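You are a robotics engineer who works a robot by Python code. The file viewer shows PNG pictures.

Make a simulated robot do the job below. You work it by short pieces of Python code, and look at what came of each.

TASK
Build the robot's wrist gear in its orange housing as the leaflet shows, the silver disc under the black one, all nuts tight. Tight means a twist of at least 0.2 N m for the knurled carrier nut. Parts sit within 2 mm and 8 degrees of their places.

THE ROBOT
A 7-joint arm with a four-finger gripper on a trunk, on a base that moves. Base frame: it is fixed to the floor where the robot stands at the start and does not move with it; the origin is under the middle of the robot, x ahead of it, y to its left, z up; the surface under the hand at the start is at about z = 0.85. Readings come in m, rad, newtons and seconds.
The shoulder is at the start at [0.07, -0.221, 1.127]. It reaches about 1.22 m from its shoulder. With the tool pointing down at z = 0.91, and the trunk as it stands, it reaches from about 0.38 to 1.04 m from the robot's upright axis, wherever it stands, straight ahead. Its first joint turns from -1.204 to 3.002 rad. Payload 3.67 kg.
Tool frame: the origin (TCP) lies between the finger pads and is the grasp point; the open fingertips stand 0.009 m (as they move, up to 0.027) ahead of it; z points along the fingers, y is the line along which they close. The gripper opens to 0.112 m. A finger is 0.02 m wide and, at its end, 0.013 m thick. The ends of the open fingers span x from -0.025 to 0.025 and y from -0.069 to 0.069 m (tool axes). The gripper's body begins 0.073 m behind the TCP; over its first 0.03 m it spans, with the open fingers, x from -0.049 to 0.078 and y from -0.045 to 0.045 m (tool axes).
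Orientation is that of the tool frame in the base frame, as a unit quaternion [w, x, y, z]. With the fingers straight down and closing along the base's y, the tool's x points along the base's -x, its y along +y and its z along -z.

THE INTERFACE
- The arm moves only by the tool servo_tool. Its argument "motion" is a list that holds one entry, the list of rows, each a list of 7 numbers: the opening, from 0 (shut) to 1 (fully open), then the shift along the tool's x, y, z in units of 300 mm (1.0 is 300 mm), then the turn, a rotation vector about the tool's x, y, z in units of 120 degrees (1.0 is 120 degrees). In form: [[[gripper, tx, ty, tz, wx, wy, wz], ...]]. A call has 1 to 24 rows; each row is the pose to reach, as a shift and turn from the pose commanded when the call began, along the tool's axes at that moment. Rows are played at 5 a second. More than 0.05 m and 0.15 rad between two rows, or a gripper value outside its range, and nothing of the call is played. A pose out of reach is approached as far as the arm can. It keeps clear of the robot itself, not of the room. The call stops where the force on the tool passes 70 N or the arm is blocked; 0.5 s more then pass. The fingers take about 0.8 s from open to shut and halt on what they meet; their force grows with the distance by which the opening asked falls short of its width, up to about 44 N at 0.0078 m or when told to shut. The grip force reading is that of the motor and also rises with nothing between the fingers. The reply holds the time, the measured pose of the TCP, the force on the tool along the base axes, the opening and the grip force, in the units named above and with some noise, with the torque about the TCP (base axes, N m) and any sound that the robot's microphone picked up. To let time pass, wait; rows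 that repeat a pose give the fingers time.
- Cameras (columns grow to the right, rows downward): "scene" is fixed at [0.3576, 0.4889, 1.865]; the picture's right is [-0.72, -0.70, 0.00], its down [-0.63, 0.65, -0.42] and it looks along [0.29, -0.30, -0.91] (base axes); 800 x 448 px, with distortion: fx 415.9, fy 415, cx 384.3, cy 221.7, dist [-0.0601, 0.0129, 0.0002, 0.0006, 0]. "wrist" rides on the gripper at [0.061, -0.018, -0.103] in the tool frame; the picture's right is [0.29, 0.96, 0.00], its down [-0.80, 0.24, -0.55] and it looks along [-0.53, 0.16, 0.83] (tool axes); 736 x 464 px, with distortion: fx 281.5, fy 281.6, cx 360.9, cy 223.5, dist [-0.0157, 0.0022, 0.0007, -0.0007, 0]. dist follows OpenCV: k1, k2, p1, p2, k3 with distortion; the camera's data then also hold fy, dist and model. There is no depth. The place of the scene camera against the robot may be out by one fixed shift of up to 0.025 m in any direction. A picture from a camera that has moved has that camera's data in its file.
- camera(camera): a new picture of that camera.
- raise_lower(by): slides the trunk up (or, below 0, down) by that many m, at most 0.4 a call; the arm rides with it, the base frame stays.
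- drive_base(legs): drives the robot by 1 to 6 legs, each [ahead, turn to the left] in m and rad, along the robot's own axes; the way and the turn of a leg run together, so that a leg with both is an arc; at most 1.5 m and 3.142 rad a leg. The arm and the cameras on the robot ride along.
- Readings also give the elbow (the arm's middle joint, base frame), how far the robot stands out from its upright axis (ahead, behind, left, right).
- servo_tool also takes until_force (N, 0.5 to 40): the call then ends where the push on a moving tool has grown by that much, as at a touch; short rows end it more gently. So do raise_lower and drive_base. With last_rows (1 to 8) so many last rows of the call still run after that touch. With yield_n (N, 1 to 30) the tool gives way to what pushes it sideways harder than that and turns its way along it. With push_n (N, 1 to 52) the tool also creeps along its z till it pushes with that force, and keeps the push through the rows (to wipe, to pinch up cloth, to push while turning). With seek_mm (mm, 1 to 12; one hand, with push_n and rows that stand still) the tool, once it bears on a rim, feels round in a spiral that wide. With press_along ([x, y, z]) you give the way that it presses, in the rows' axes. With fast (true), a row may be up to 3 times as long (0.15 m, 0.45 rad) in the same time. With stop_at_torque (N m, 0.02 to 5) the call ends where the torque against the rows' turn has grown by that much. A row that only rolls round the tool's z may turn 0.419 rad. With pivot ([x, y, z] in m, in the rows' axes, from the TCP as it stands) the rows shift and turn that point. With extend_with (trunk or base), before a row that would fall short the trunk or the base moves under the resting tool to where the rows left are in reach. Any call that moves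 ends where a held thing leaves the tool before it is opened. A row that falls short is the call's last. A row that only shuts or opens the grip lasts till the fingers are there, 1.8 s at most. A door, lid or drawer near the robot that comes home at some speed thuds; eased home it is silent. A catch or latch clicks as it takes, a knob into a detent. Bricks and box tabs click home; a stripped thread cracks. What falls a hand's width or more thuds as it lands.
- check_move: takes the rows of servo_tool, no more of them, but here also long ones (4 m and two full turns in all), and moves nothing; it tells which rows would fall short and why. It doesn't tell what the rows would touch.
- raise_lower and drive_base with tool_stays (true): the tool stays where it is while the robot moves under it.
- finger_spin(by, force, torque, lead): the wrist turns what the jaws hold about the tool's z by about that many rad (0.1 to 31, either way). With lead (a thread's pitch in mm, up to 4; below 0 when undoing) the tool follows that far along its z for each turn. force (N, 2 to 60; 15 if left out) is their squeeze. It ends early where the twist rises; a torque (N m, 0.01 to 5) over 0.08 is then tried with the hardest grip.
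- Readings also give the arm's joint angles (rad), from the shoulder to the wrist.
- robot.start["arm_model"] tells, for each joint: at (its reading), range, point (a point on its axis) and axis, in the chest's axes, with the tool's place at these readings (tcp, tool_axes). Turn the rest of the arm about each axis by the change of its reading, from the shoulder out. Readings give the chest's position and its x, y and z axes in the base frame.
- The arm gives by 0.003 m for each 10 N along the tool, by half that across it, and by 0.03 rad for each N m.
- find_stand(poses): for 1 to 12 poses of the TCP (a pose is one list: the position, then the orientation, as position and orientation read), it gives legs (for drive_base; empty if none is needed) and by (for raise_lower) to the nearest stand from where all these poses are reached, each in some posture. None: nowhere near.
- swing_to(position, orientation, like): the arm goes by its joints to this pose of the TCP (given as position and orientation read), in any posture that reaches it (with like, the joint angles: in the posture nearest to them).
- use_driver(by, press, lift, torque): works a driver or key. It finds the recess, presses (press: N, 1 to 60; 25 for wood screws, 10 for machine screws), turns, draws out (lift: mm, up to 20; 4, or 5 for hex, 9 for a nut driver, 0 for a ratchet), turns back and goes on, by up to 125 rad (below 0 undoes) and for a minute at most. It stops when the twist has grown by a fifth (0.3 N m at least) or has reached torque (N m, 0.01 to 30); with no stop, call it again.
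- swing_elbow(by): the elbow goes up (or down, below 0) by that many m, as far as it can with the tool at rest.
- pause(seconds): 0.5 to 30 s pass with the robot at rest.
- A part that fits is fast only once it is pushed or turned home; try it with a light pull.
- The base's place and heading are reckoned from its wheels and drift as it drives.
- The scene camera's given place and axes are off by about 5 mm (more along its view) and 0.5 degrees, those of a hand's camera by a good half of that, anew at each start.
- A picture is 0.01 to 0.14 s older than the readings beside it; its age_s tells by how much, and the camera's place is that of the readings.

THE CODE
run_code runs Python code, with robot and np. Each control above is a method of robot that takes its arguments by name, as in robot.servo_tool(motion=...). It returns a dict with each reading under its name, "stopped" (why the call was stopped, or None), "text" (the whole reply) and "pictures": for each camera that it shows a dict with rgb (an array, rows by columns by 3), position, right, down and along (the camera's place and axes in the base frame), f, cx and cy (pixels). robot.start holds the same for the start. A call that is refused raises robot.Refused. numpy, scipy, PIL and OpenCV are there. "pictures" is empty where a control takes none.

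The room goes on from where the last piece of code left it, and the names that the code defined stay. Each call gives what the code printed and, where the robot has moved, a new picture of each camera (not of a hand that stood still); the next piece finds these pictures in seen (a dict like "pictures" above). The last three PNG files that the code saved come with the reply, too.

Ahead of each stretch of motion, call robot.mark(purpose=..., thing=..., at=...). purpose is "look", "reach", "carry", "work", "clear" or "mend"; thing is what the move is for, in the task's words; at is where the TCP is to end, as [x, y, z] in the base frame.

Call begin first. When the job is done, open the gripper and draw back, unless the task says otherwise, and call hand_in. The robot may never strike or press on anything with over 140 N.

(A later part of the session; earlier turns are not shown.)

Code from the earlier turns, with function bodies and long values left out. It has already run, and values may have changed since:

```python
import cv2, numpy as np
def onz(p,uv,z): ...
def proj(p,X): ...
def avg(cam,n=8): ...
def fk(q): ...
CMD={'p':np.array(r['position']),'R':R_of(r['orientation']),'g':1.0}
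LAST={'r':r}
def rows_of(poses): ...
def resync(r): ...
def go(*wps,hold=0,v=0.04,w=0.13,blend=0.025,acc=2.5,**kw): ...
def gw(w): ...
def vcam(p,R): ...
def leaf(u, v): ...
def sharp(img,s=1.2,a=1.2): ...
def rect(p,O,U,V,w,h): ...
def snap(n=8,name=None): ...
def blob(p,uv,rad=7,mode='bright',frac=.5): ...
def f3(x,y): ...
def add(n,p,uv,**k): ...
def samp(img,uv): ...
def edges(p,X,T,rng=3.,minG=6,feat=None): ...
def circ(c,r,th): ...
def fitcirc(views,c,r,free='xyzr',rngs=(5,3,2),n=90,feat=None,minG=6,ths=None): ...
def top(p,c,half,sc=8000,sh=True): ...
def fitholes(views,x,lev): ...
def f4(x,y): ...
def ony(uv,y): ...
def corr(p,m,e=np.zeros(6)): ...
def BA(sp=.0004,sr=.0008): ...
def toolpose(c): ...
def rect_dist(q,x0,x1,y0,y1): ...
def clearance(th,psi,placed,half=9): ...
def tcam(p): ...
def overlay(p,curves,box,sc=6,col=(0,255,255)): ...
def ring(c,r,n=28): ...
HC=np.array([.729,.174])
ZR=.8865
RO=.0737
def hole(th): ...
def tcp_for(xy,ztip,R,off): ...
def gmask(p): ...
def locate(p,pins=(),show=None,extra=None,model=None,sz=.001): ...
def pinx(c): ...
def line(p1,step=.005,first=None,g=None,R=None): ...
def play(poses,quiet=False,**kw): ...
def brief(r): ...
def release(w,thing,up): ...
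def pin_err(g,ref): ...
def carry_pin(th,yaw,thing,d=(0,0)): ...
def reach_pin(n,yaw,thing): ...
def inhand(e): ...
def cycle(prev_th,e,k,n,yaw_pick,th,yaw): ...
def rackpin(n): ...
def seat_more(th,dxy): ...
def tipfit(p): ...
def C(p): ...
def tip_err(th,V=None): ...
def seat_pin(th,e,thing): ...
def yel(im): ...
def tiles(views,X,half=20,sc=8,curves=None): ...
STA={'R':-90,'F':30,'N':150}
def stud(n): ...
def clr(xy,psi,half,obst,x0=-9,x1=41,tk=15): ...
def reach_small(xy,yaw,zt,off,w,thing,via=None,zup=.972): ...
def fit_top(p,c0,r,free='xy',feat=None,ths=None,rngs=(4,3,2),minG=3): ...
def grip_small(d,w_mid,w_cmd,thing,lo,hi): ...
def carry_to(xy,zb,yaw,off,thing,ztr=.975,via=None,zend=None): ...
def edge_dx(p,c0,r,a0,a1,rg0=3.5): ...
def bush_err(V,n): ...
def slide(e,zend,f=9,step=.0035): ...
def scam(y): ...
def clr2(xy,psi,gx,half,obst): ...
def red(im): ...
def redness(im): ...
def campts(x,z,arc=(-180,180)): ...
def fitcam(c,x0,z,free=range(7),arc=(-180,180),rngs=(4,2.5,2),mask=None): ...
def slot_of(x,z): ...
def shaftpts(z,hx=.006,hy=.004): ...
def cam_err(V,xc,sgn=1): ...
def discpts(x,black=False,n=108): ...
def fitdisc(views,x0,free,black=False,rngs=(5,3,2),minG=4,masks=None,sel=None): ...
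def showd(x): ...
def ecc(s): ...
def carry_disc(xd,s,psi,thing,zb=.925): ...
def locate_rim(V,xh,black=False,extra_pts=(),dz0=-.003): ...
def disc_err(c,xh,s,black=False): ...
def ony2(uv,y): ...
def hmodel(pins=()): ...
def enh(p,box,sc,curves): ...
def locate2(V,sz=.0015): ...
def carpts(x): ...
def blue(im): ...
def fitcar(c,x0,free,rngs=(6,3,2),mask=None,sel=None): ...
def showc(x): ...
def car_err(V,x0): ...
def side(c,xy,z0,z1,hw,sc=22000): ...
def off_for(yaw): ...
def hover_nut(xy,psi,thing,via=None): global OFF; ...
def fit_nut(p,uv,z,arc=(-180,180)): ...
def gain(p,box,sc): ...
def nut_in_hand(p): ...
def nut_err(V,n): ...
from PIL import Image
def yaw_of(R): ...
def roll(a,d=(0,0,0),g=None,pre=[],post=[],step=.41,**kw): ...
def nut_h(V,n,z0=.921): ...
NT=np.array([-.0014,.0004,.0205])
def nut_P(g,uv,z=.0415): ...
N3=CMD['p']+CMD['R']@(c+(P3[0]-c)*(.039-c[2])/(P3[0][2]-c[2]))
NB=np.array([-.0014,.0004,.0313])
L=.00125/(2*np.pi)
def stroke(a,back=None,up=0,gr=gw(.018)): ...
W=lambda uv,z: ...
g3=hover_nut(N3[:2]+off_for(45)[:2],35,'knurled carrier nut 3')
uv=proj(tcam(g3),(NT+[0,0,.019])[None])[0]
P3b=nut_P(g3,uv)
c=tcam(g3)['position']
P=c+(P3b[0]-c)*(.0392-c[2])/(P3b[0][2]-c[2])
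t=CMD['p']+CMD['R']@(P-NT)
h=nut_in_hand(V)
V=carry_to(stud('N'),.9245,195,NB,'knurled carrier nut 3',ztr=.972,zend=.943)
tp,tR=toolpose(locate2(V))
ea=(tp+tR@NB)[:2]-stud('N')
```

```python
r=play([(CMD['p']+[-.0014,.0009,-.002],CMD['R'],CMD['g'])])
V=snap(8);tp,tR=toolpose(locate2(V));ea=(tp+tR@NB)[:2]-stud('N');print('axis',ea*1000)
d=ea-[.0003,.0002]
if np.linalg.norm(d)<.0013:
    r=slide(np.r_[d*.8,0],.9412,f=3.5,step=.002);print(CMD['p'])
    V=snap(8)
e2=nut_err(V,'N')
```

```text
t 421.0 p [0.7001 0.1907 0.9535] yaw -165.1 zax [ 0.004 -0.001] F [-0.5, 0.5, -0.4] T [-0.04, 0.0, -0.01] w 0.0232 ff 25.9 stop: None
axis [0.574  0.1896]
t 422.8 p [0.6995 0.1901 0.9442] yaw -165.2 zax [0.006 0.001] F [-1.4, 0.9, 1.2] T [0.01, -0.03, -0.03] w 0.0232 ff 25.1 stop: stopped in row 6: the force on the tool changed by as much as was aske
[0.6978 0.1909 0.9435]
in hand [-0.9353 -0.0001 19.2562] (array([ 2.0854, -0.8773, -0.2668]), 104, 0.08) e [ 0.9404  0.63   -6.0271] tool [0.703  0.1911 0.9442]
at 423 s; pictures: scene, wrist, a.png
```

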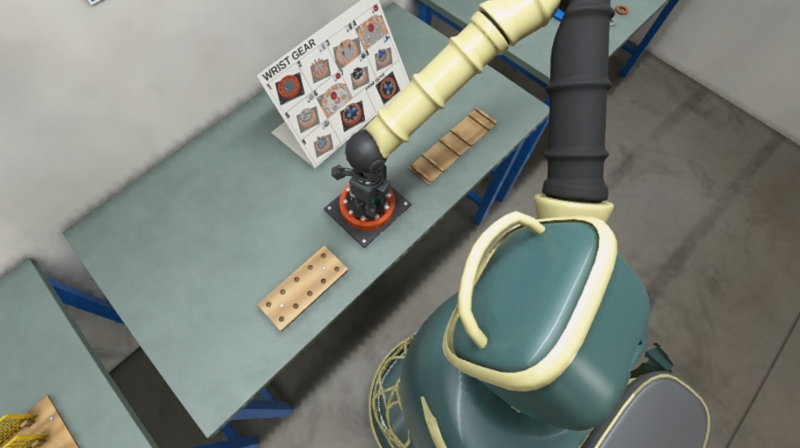

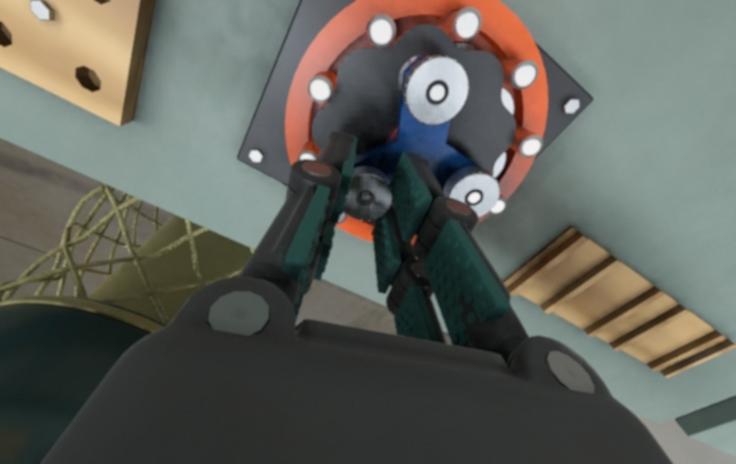

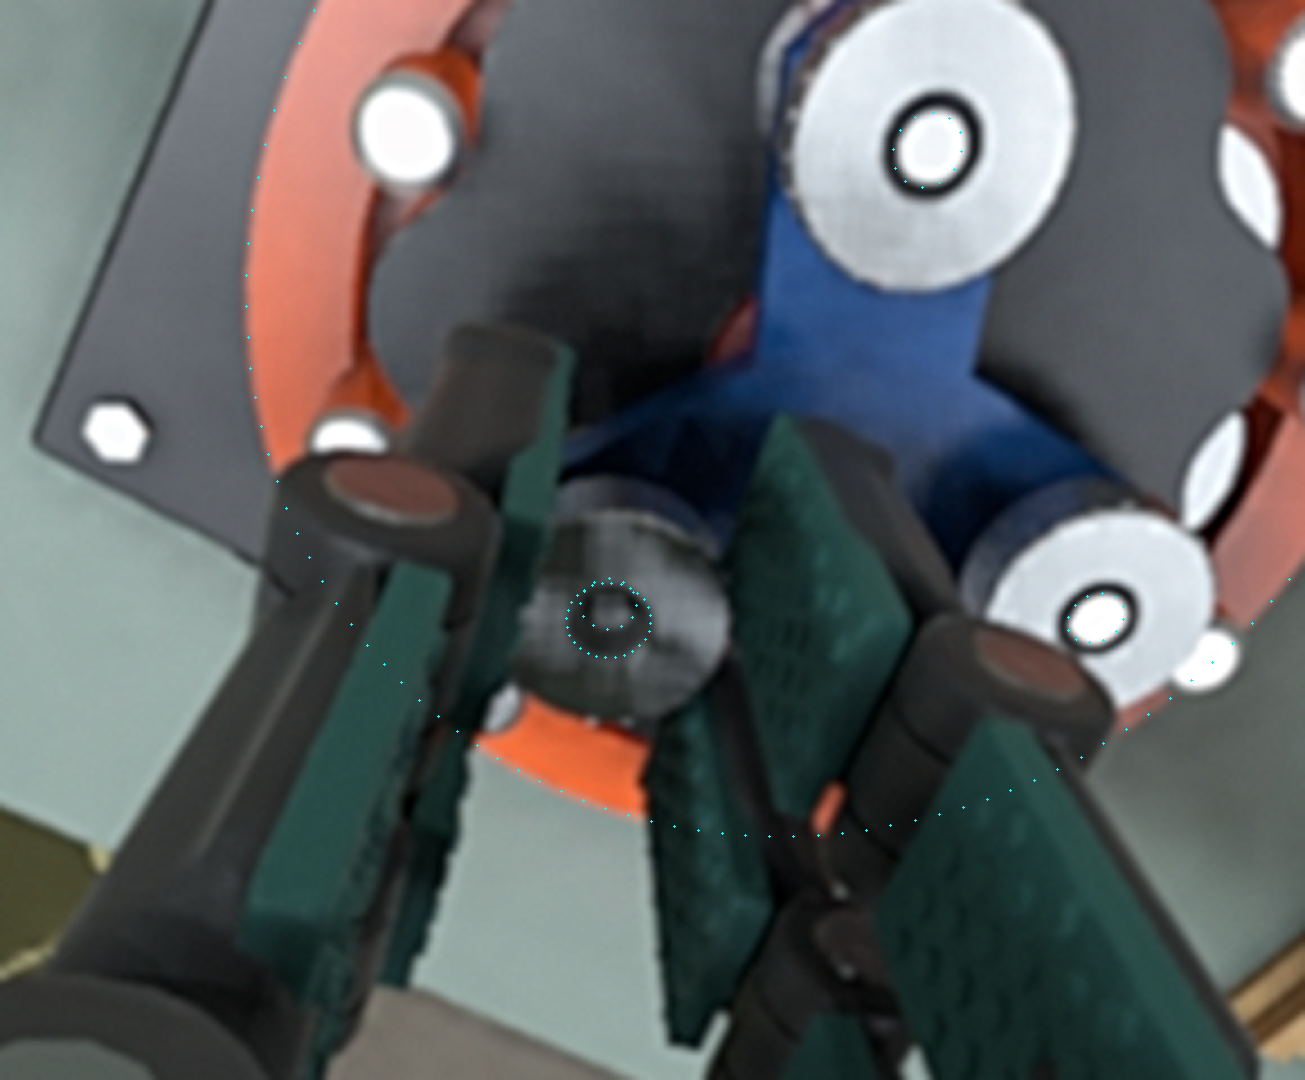

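```python
robot.mark(purpose='work',thing='knurled carrier nut 3',at=(CMD['p']+[0,0,-.004]).tolist())
r=roll(4.6,(.0008,-.0005,-L*4.6-.0003),stop_at_torque=.18)
def stroke2(a,up=0):
    F=np.array(LAST['r']['wrist_force'][:2]);d=np.clip(F*.00008,-.0005,.0005)
    r=roll(-a,np.r_[d,up],g=gw(.033),pre=[gw(.033)],post=[gw(.018)]);assert not r['stopped'],r['stopped']
    return roll(a,(0,0,-L*a),stop_at_torque=.15)
if not r['stopped'] and r['wrist_force'][2]<4:
    r=stroke2(4.6,up=.001)
V=snap(8);_=nut_h(V,'N',.922)
```

```text
t 425.7 p [0.7001 0.19   0.9439] yaw -68.8 zax [0.001 0.004] F [1.3, 3.1, -0.2] T [0.19, -0.1, 0.03] w 0.0229 ff 24.7 stop: None
t 429.8 p [0.7008 0.1896 0.9433] yaw -164.7 zax [0.002 0.   ] F [-0.8, 1.2, 0.5] T [0.01, -0.02, 0.02] w 0.0231 ff 25.2 stop: None
t 432.8 p [0.7002 0.1899 0.9431] yaw -68.4 zax [-0.001  0.003] F [-1.4, 2.3, -0.1] T [0.14, -0.08, 0.01] w 0.0231 ff 25.4 stop: None
(array([-1.3619,  0.4177, -0.5401]), 53, 0.07) tool [0.7004 0.1921 0.9428] axis-stud [0.0079 0.7434] nut top [(np.float64(0.9223), array([0.0004, 0.0004]), np.float64(0.0128)), (np.float64(0.9214), array([0.0002, 0.0002]), np.float64(0.0047))] 0.13919936652371906 0.10225443396409324
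at 433 s; pictures: scene, wrist, a.png
```

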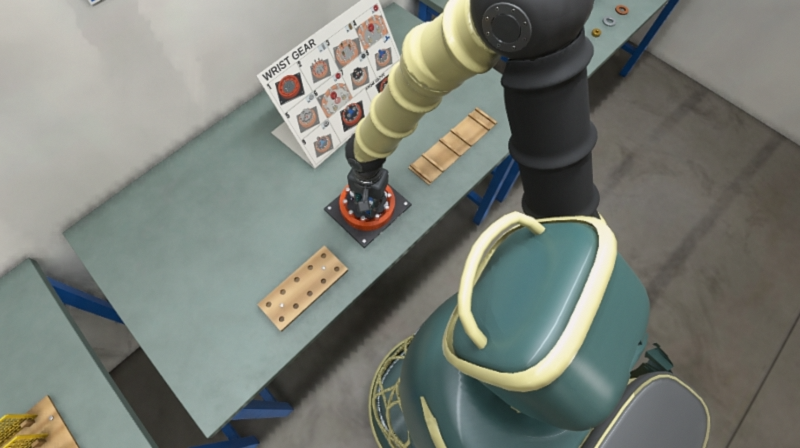

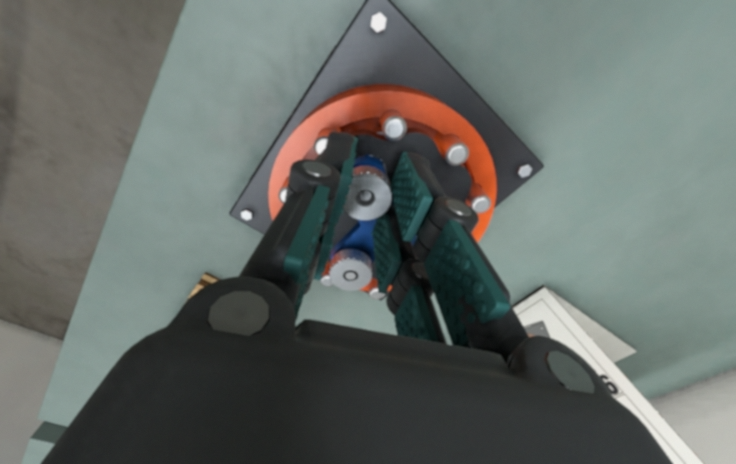

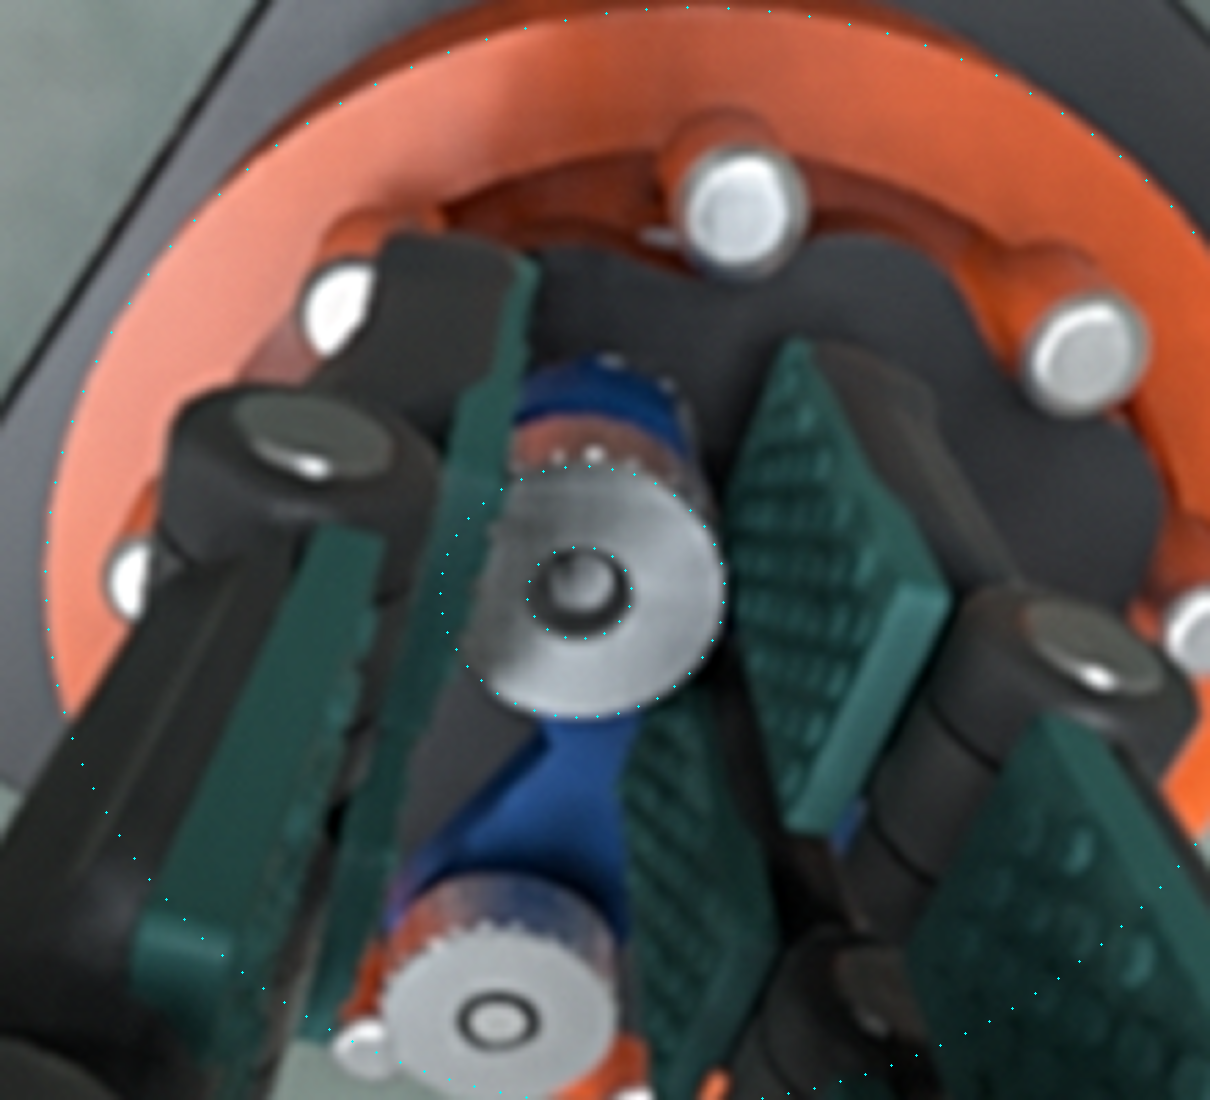

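```python
for i in range(3):
    r=stroke2(4.5)
    if r['stopped']: break
if not r['stopped']:
    F=np.array(r['wrist_force'][:2])
    r=roll(-3.0,np.r_[np.clip(F*.00008,-.0005,.0005),.0005],g=gw(.033),pre=[gw(.033)]);assert not r['stopped']
    r=robot.finger_spin(by=10,lead=1.25,torque=.3,force=15);LAST['r']=r
    print(r['text'])
    resync(r);CMD['g']=gw(r['gripper_width'])
V=snap(10);_=nut_h(V,'N',.919)
```

```text
t 436.9 p [0.7004 0.1899 0.9427] yaw -170.6 zax [-0.002 -0.   ] F [-1.4, 2.2, -0.4] T [0.04, 0.01, -0.02] w 0.0236 ff 25.7 stop: None
t 439.8 p [0.6997 0.1899 0.9423] yaw -68.7 zax [-0.002 -0.003] F [-0.4, 3.5, -0.4] T [-0.05, 0.04, -0.01] w 0.0231 ff 24.0 stop: None
t 443.7 p [0.6998 0.1898 0.9427] yaw -170.4 zax [0.002 0.   ] F [0.0, 1.8, 0.7] T [-0.05, -0.01, -0.01] w 0.0231 ff 21.5 stop: None
t 446.7 p [0.7004 0.1906 0.9415] yaw -68.7 zax [0. 0.] F [2.1, -0.9, -0.5] T [-0.1, -0.04, -0.01] w 0.0231 ff 20.0 stop: None
t 450.6 p [0.7004 0.1913 0.9419] yaw -170.5 zax [ 0.004 -0.002] F [-0.6, 1.3, 0.1] T [0.0, 0.01, -0.02] w 0.0228 ff 21.3 stop: None
t 453.4 p [0.6992 0.1917 0.9405] yaw -68.5 zax [0.001 0.004] F [-0.5, -1.1, -0.2] T [0.13, 0.05, 0.03] w 0.0228 ff 21.3 stop: None
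t 456.1 p [0.6996 0.1901 0.9416] yaw 103.6 zax [0.002 0.003] F [-0.1, -0.3, 0.4] T [0.03, -0.01, 0.02] w 0.0329 ff 0.1 stop: None
time_s: 468.8
position: [0.7006, 0.1901, 0.9412]
orientation: [-0.003, -0.038, 0.999, 0.003]
wrist_force: [0.3, 0.2, 0.0]
mean force: [-0.19, 0.33, 0.13]
wrist_torque: [0.01, 0.01, -0.02]
gripper_width: 0.0346
finger_force: 0.1
joint angles: [2.704, 0.157, 0.271, 2.37, -0.597, -0.452, 0.663]
elbow: [0.5141, 0.0454, 1.5814]
trunk travel left (down, up): [-0.578, 0.262]
robot x, y, heading: [0.1916, 0.3344, 0.003]
stands out: [0.578, 0.28, 0.3, 0.368]
chest position: [0.1927, 0.3349, 1.1301]
chest axes: [[1.0, 0.0047, -0.0001], [-0.0047, 1.0, 0.0003], [0.0001, -0.0003, 1.0]]
fingers rolled: 2.478
strokes: 3
stopped: the twist at the wrist rose to the torque asked for
(array([-4.8435, -3.1354,  0.0001]), 32, 0.19) tool [0.6988 0.188  0.9422] axis-stud [-1.1556 -1.7593] nut top [(np.float64(0.9183), array([ 0.0004, -0.001 ]), np.float64(0.0135)), (np.float64(0.9184), array([ 0.0004, -0.0008]), np.float64(0.0031))] 0.23799628094481312 0.05319606540331
at 469 s; pictures: scene, wrist, a.png
```

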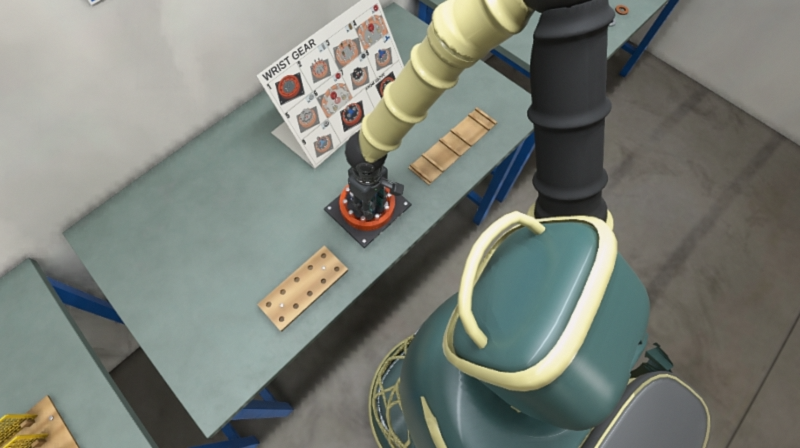

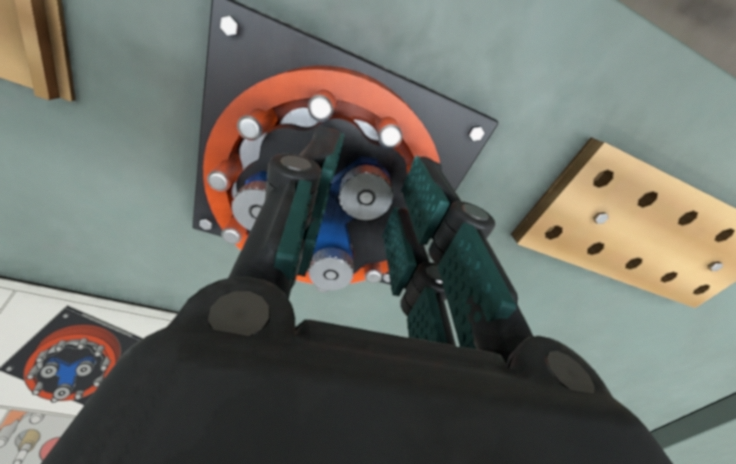

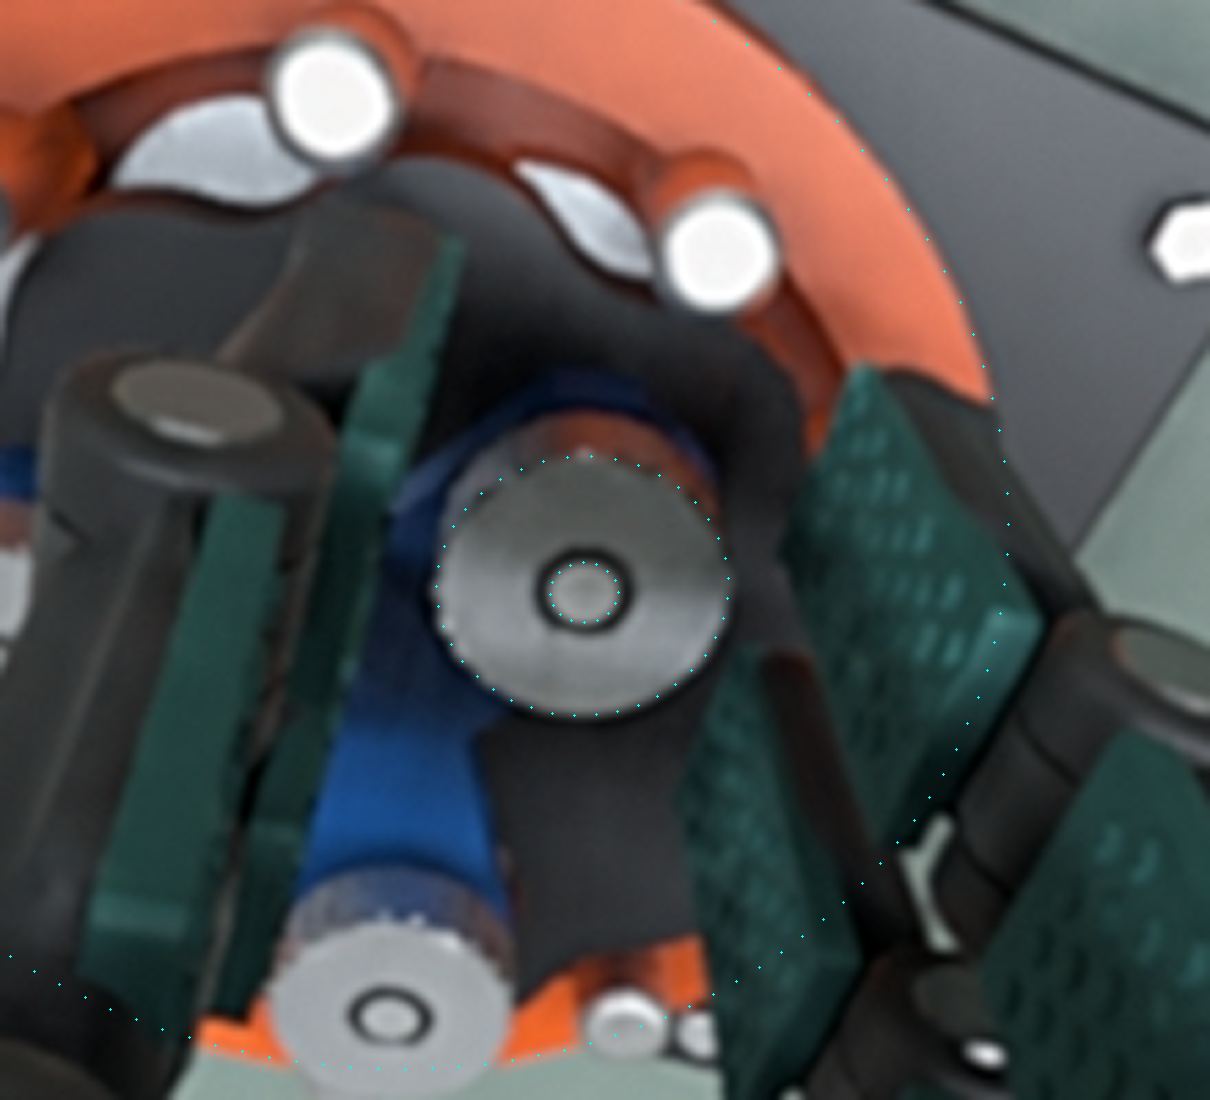

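```python
t=np.array([.72,.105,1.05])
robot.mark(purpose='clear',thing='wrist gear',at=t.tolist())
r=go((np.r_[CMD['p'][:2],.985],None,gw(.036)),(t,None,1.0),v=.035,blend=.02,acc=3,hold=1)
V=snap(12);c=C(V)
uv=proj(c,np.r_[HC,.9][None])[0];print(uv)
x0,y0=int(uv[0]-115),int(uv[1]-100)
Image.fromarray(overlay(c,[ring(np.r_[stud(m),.919],.013,16) for m in STA],(x0,max(0,y0),x0+230,max(0,y0)+200),5.5)).save('a.png')
S=avg('scene',12)
Image.fromarray(np.clip(S['rgb'],0,255).astype(np.uint8)).crop((240,0,520,340)).resize((1120,1360),Image.LANCZOS).save('b.png')
```

```text
t 471.0 p [0.7165 0.1058 1.0517] yaw 4.4 zax [-0.004  0.002] F [0.0, -0.4, -0.3] T [0.0, 0.02, 0.03] w 0.112 ff 0.1 stop: None
[428.4762 158.2554]
at 471 s; pictures: scene, wrist, a.png, b.png
```

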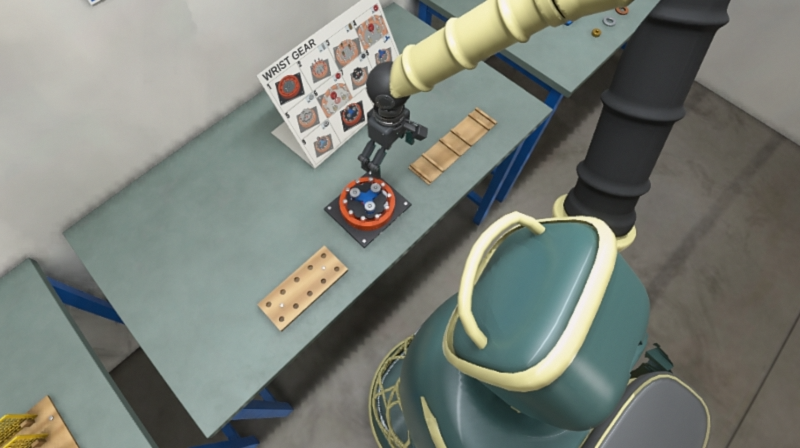

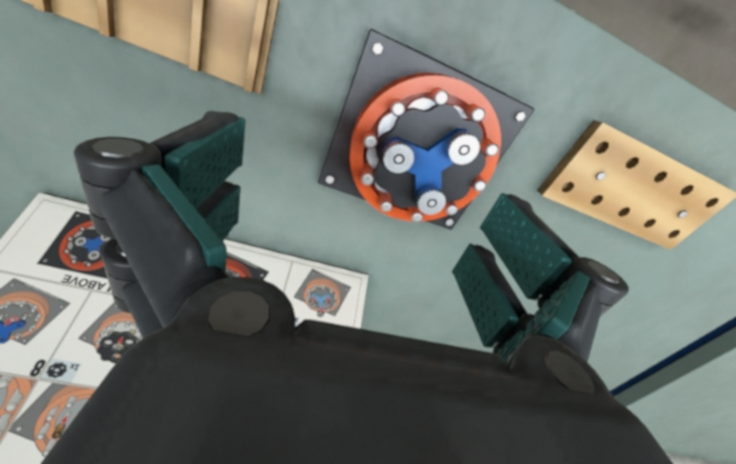

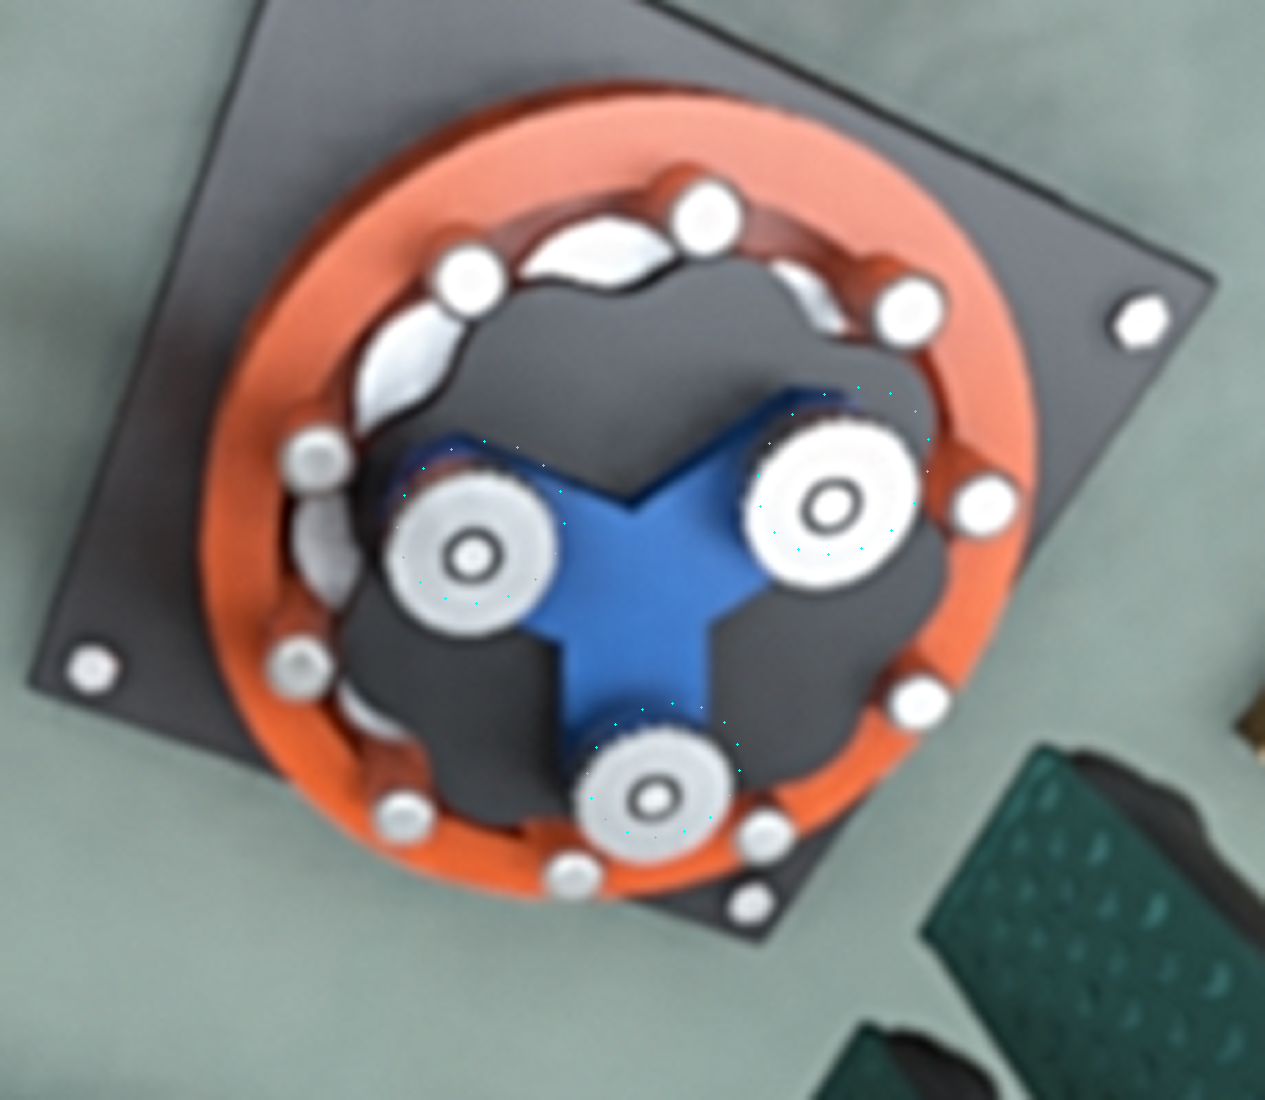

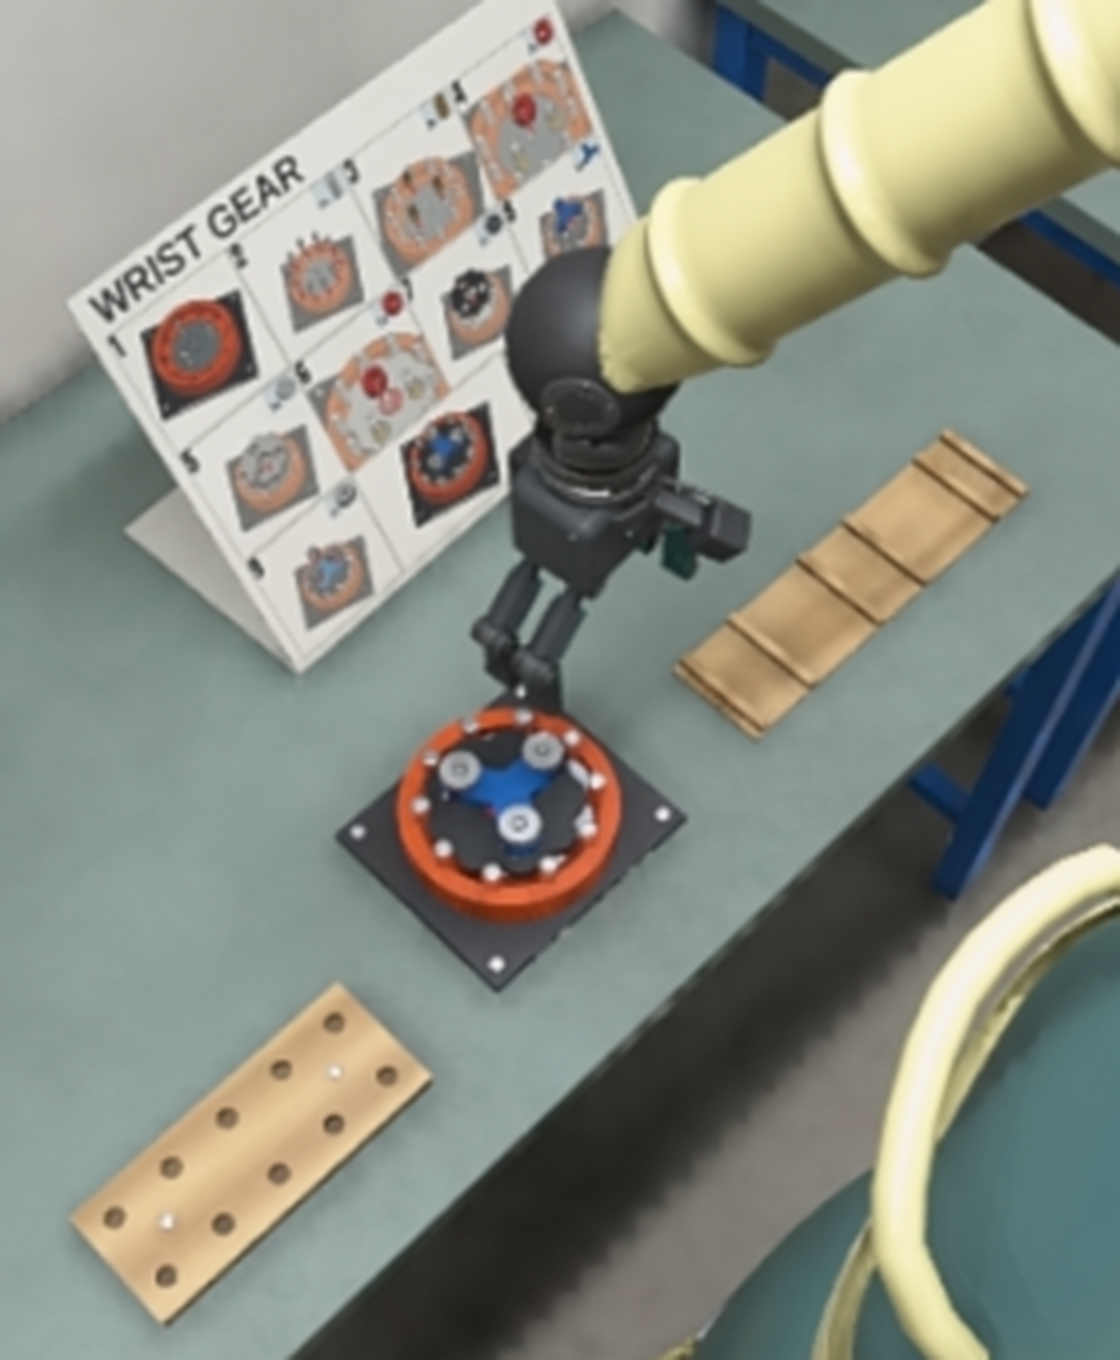

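```python
c=C(V)
xs=[fitcirc([c],onz(c,uv,.919),.013,free='xyr',rngs=(4,2.5,2),feat=lambda im:im[...,0],minG=4)[0] for uv in [(399,159),(432,203),(464,150)]]
d=np.mean([x[:2] for x in xs],0)-HC
V2=dict(V);c['position']=c['position']-np.r_[d,0]
rim=fitcirc([c],np.r_[HC,ZR],RO,free='xyr',rngs=(5,3,2),feat=lambda im:im[...,0]-im[...,2]*.8,minG=5,n=120)[0]
print('rim centre - nut centroid (mm)',(rim[:2]-HC)*1000,'r',rim[3],RO)
for x,m in zip(xs,'RFN'): print(m,((x[:2]-d)-stud(m))*1000,'r',x[3]*1000)
pu=[(469,281),(706,218),(910,312),(985,505),(920,703),(765,835),(573,877),(404,817),(299,666),(316,461)]
Pp=np.array([onz(c,(x0+u/5.5-.4,max(0,y0)+v/5.5-.4),.9047) for u,v in pu]);q=Pp[:,:2]-Pp[:,:2].mean(0)
print('pins r',(np.linalg.norm(q,axis=1)*1000).round(1),'step',np.degrees(np.diff(np.unwrap(np.arctan2(q[:,1],q[:,0])))).round(1),'centre',(Pp[:,:2].mean(0)-HC)*1000)
```

```text
rim centre - nut centroid (mm) [ 0.1926 -0.1957] r 0.07388993913984533 0.0737
R [-0.0333 -0.0164] r 13.218012425833264
F [ 0.0057 -0.0681] r 13.2947187607418
N [0.0276 0.0845] r 13.13059192265224
pins r [58.2 58.3 58.2 58.3 58.1 57.9 58.2 58.  58.3 58.2] step [-35.9 -36.2 -36.  -36.1 -35.7 -36.3 -35.4 -36.3 -36.1] centre [-0.8007 -0.6031]
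at 471 s; pictures: none, as the robot has not moved
```

Request:
hand_in()

```text
Handed in.
```

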